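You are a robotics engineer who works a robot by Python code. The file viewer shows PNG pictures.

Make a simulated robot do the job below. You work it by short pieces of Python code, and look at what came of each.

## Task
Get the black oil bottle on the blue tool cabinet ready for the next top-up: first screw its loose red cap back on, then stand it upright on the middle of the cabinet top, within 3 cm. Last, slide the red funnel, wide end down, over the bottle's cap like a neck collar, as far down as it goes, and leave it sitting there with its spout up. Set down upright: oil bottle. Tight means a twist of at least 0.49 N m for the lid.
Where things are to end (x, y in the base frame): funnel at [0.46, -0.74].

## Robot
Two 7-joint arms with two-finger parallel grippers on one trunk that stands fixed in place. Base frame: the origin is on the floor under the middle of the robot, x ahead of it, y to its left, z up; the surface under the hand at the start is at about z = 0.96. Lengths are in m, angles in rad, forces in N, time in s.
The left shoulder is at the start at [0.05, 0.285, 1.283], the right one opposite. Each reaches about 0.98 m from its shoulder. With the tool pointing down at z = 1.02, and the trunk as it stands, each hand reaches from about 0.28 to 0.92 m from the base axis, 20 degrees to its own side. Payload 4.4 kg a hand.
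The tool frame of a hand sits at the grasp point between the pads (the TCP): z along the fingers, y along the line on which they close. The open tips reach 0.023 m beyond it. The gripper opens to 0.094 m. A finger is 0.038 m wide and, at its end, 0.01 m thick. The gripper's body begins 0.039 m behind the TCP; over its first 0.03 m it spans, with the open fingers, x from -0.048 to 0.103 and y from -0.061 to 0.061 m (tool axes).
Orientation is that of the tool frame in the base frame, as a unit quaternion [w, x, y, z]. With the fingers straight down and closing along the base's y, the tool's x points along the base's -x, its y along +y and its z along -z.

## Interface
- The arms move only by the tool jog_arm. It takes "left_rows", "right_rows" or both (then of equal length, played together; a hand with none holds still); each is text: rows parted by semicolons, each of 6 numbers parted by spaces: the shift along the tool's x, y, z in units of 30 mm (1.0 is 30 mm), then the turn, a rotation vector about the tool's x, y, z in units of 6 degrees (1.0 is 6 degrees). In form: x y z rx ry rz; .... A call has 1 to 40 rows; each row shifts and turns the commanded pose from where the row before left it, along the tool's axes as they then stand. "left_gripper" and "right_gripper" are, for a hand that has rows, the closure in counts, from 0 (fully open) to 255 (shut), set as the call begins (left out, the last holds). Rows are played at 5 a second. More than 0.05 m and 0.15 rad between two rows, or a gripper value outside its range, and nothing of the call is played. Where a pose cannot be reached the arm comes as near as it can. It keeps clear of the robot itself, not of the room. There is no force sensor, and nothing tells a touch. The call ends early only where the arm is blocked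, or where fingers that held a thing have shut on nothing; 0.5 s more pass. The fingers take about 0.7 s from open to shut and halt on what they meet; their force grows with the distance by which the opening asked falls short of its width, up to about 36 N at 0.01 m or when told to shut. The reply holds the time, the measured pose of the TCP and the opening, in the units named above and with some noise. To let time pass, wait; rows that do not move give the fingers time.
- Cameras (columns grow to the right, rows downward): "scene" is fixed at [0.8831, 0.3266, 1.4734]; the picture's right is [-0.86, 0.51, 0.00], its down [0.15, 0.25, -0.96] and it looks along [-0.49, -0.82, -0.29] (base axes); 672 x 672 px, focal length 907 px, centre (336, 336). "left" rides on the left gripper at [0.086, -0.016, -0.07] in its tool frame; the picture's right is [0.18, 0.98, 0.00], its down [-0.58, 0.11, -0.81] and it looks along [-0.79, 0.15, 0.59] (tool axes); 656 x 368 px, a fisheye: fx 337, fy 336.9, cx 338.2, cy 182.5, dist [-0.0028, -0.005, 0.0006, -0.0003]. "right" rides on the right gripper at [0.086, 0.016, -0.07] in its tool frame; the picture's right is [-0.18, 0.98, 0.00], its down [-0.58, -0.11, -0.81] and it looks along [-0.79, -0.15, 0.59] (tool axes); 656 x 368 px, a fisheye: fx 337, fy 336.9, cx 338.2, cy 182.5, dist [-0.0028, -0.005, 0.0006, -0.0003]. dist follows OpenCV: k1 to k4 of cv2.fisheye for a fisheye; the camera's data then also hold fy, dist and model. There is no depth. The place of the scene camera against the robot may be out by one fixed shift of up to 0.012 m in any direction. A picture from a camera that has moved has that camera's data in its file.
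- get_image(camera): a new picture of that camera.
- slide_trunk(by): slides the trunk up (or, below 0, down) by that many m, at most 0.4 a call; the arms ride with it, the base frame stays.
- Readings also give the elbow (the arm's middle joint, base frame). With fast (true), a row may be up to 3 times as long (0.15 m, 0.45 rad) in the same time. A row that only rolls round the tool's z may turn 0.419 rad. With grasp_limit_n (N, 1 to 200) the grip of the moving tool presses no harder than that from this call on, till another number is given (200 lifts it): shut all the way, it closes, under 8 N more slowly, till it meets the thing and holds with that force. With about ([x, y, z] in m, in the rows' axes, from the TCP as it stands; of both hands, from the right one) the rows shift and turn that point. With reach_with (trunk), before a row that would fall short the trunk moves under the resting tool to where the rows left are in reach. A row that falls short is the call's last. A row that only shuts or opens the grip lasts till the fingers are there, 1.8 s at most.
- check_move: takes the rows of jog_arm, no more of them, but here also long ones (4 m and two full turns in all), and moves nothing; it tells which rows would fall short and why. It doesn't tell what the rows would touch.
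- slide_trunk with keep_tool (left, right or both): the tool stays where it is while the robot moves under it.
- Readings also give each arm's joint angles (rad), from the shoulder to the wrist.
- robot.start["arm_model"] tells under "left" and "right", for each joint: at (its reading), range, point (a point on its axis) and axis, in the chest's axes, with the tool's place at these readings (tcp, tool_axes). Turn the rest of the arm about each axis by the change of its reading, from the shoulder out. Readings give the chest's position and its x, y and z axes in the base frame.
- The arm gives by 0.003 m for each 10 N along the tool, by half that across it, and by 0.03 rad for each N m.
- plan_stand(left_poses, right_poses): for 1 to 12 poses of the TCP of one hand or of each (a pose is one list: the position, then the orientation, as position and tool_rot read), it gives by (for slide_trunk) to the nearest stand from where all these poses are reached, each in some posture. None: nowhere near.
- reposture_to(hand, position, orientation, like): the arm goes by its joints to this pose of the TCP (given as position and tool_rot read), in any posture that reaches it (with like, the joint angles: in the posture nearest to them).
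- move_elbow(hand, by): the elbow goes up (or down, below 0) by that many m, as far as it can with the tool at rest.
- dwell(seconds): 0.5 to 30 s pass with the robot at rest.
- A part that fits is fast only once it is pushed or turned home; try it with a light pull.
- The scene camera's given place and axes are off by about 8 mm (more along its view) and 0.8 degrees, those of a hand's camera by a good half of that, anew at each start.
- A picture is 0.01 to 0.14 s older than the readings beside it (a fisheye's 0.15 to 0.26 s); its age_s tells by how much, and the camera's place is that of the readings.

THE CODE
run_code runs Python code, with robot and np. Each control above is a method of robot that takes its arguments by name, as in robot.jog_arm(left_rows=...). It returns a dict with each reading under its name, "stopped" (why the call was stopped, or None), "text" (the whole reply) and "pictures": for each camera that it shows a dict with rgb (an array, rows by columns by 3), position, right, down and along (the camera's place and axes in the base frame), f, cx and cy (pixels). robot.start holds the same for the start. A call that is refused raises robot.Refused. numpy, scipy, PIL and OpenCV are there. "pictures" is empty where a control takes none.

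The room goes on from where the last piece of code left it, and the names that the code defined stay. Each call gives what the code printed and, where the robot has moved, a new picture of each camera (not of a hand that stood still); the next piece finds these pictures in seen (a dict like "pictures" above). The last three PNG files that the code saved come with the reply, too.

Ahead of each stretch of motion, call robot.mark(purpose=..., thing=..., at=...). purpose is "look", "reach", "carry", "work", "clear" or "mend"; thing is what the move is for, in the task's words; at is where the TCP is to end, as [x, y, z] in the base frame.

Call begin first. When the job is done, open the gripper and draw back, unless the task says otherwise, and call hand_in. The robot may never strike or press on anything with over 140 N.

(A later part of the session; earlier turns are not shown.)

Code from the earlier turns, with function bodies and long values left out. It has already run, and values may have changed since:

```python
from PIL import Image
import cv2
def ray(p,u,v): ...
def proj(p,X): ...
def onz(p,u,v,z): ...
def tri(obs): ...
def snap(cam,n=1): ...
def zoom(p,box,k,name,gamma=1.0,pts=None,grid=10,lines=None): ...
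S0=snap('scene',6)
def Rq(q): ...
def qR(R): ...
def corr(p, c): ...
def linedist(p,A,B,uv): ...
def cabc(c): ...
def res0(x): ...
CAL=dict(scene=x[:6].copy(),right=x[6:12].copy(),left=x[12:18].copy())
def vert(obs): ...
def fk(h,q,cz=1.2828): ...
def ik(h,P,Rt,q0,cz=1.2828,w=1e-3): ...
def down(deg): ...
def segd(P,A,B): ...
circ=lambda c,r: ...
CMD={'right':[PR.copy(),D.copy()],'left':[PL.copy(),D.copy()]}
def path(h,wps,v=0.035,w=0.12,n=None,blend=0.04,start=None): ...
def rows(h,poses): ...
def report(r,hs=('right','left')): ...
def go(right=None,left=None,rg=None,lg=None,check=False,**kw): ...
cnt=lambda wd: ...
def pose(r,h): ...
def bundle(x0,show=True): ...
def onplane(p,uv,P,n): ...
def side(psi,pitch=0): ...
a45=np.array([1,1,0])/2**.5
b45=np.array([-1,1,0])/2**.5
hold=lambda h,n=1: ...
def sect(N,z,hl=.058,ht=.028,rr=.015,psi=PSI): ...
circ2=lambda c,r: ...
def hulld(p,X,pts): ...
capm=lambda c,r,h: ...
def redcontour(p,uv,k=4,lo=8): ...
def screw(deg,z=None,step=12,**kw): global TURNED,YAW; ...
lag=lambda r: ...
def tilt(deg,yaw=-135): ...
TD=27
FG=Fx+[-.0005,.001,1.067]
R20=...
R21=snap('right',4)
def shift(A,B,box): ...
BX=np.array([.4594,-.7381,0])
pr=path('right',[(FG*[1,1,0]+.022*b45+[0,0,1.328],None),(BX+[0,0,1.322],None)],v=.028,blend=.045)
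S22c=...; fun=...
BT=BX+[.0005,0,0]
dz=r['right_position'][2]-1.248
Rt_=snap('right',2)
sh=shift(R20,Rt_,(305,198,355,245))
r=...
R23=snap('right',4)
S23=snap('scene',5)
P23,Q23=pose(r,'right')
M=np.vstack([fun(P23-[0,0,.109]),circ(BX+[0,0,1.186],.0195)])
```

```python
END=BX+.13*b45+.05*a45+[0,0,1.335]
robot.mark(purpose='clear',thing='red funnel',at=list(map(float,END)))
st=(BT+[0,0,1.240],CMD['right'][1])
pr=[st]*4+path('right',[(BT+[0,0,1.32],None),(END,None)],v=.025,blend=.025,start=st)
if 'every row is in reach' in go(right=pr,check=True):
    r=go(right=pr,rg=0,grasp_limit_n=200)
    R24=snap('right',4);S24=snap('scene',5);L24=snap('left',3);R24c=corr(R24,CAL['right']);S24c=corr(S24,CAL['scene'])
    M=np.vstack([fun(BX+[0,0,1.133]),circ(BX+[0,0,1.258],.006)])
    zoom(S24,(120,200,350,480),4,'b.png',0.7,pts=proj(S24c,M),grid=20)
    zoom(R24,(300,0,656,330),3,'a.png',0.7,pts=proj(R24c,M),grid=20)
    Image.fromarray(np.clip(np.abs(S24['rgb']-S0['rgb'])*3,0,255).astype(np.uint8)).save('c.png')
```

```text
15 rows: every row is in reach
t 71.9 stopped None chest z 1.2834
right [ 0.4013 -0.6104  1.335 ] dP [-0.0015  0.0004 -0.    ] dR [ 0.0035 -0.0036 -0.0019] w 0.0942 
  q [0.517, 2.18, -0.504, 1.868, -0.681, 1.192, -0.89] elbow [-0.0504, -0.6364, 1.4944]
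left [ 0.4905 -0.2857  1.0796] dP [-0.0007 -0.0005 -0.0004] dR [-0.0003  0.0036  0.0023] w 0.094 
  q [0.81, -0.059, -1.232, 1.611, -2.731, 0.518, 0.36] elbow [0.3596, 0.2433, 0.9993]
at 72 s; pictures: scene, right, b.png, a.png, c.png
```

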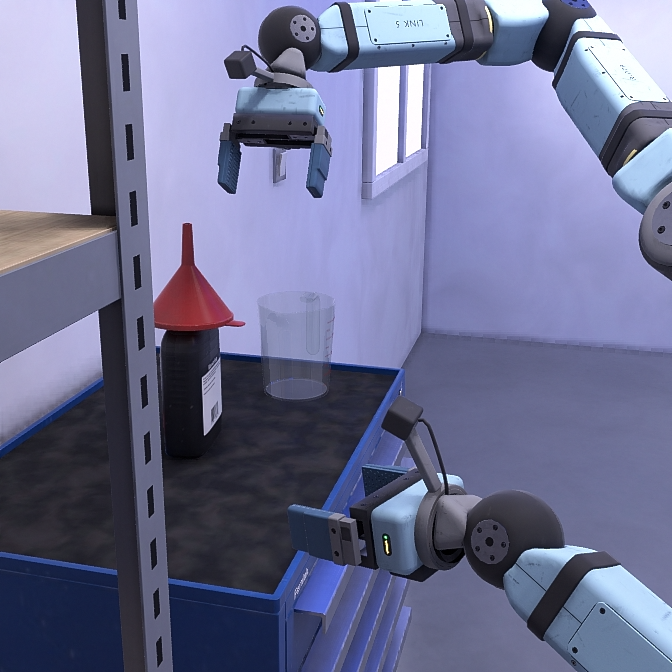

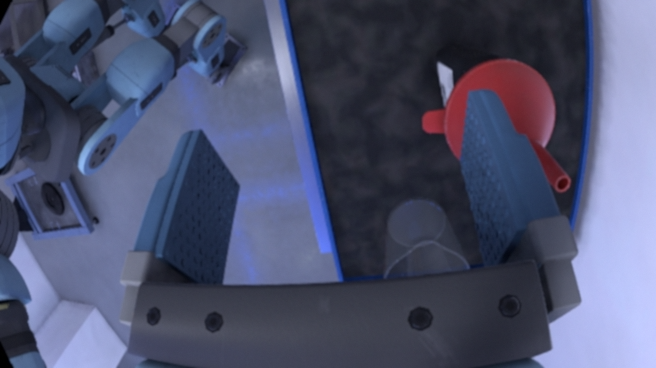

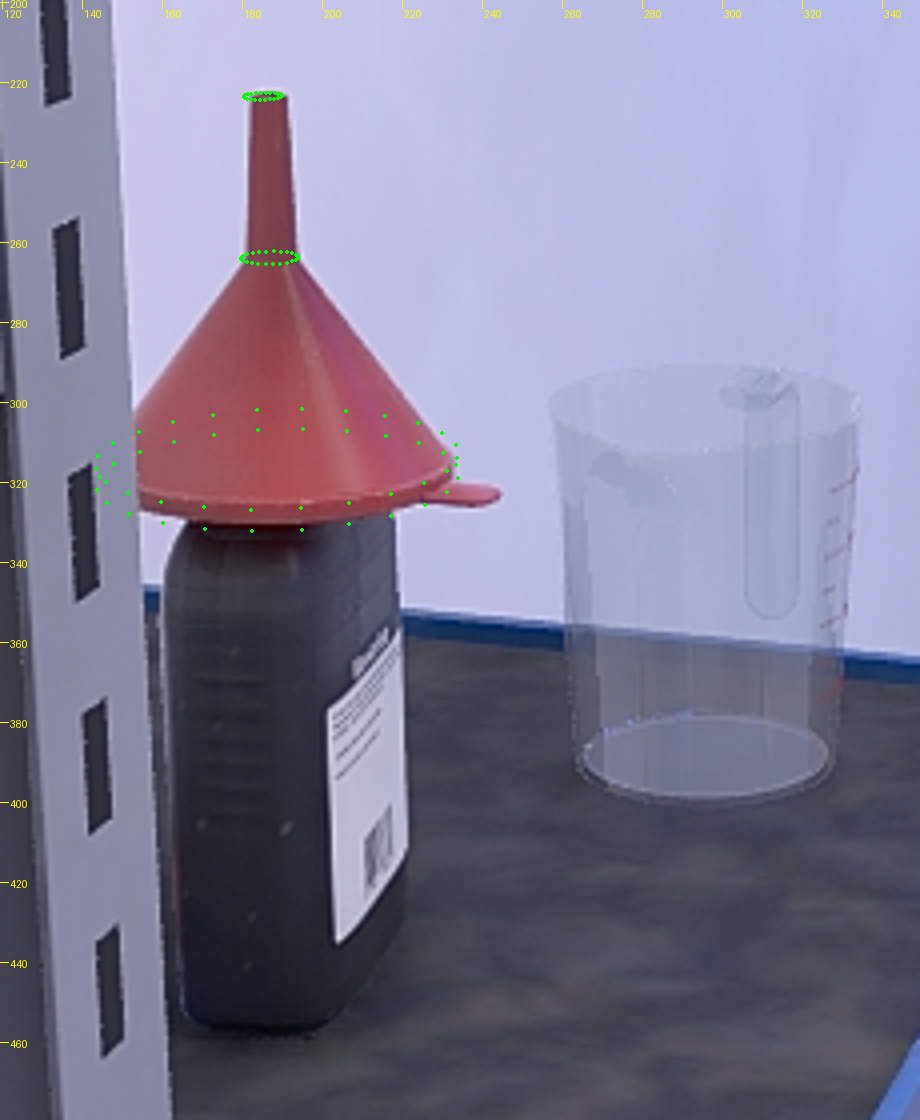

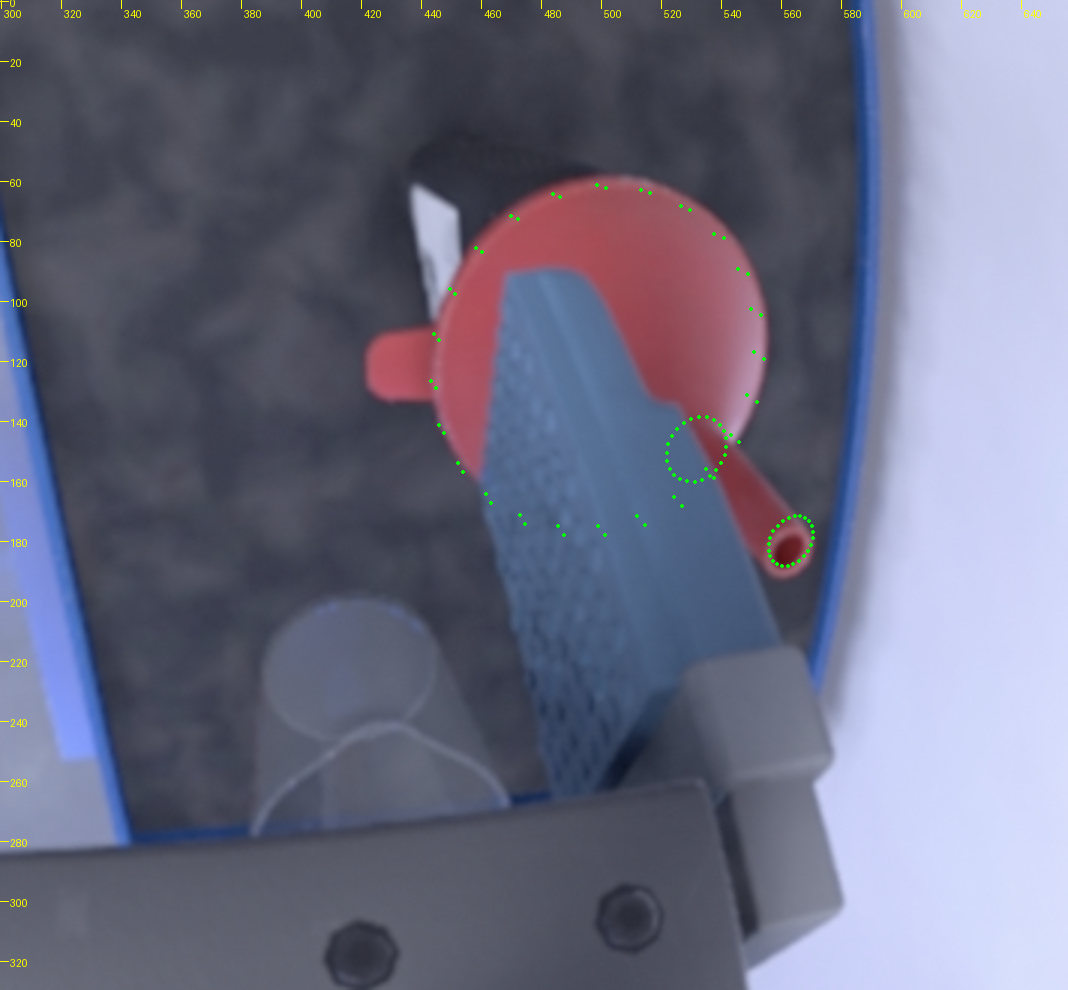

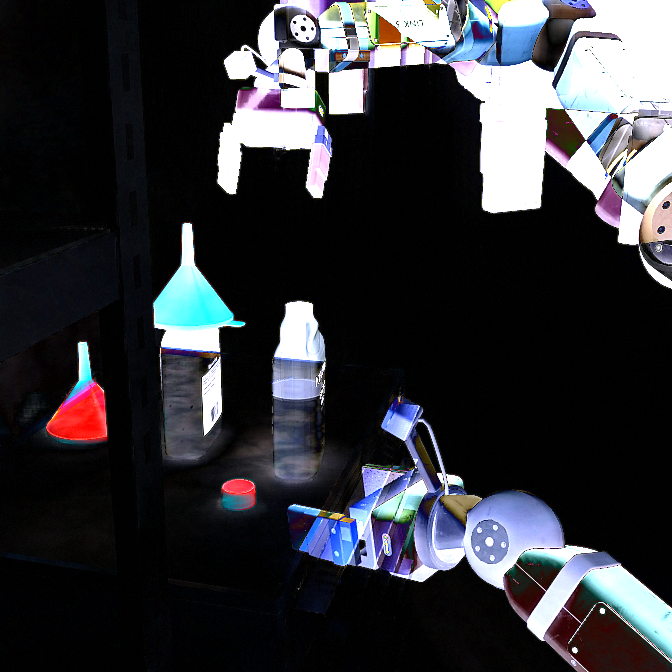

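```python
robot.dwell(seconds=1.5)
R25=snap('right',3);S25=snap('scene',3)
print('drift px',shift(S24,S25,(160,215,250,335)),shift(R24,R25,(540,160,575,200)))
print('tip',tri([(S24c,186.7,223.7),(R24c,562.5,183)]))
```

```text
drift px [-0.0062 -0.01  ] [0.6541 0.9378]
tip (array([ 0.4573, -0.7396,  1.2575]), [0.0004, 0.0004])
at 73 s; pictures: scene
```

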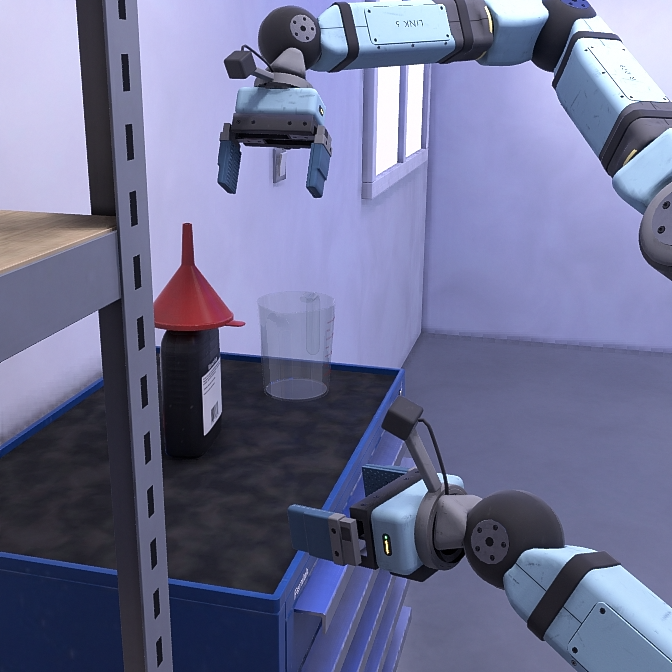

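Request:
hand_in()

```text
Handed in.
```

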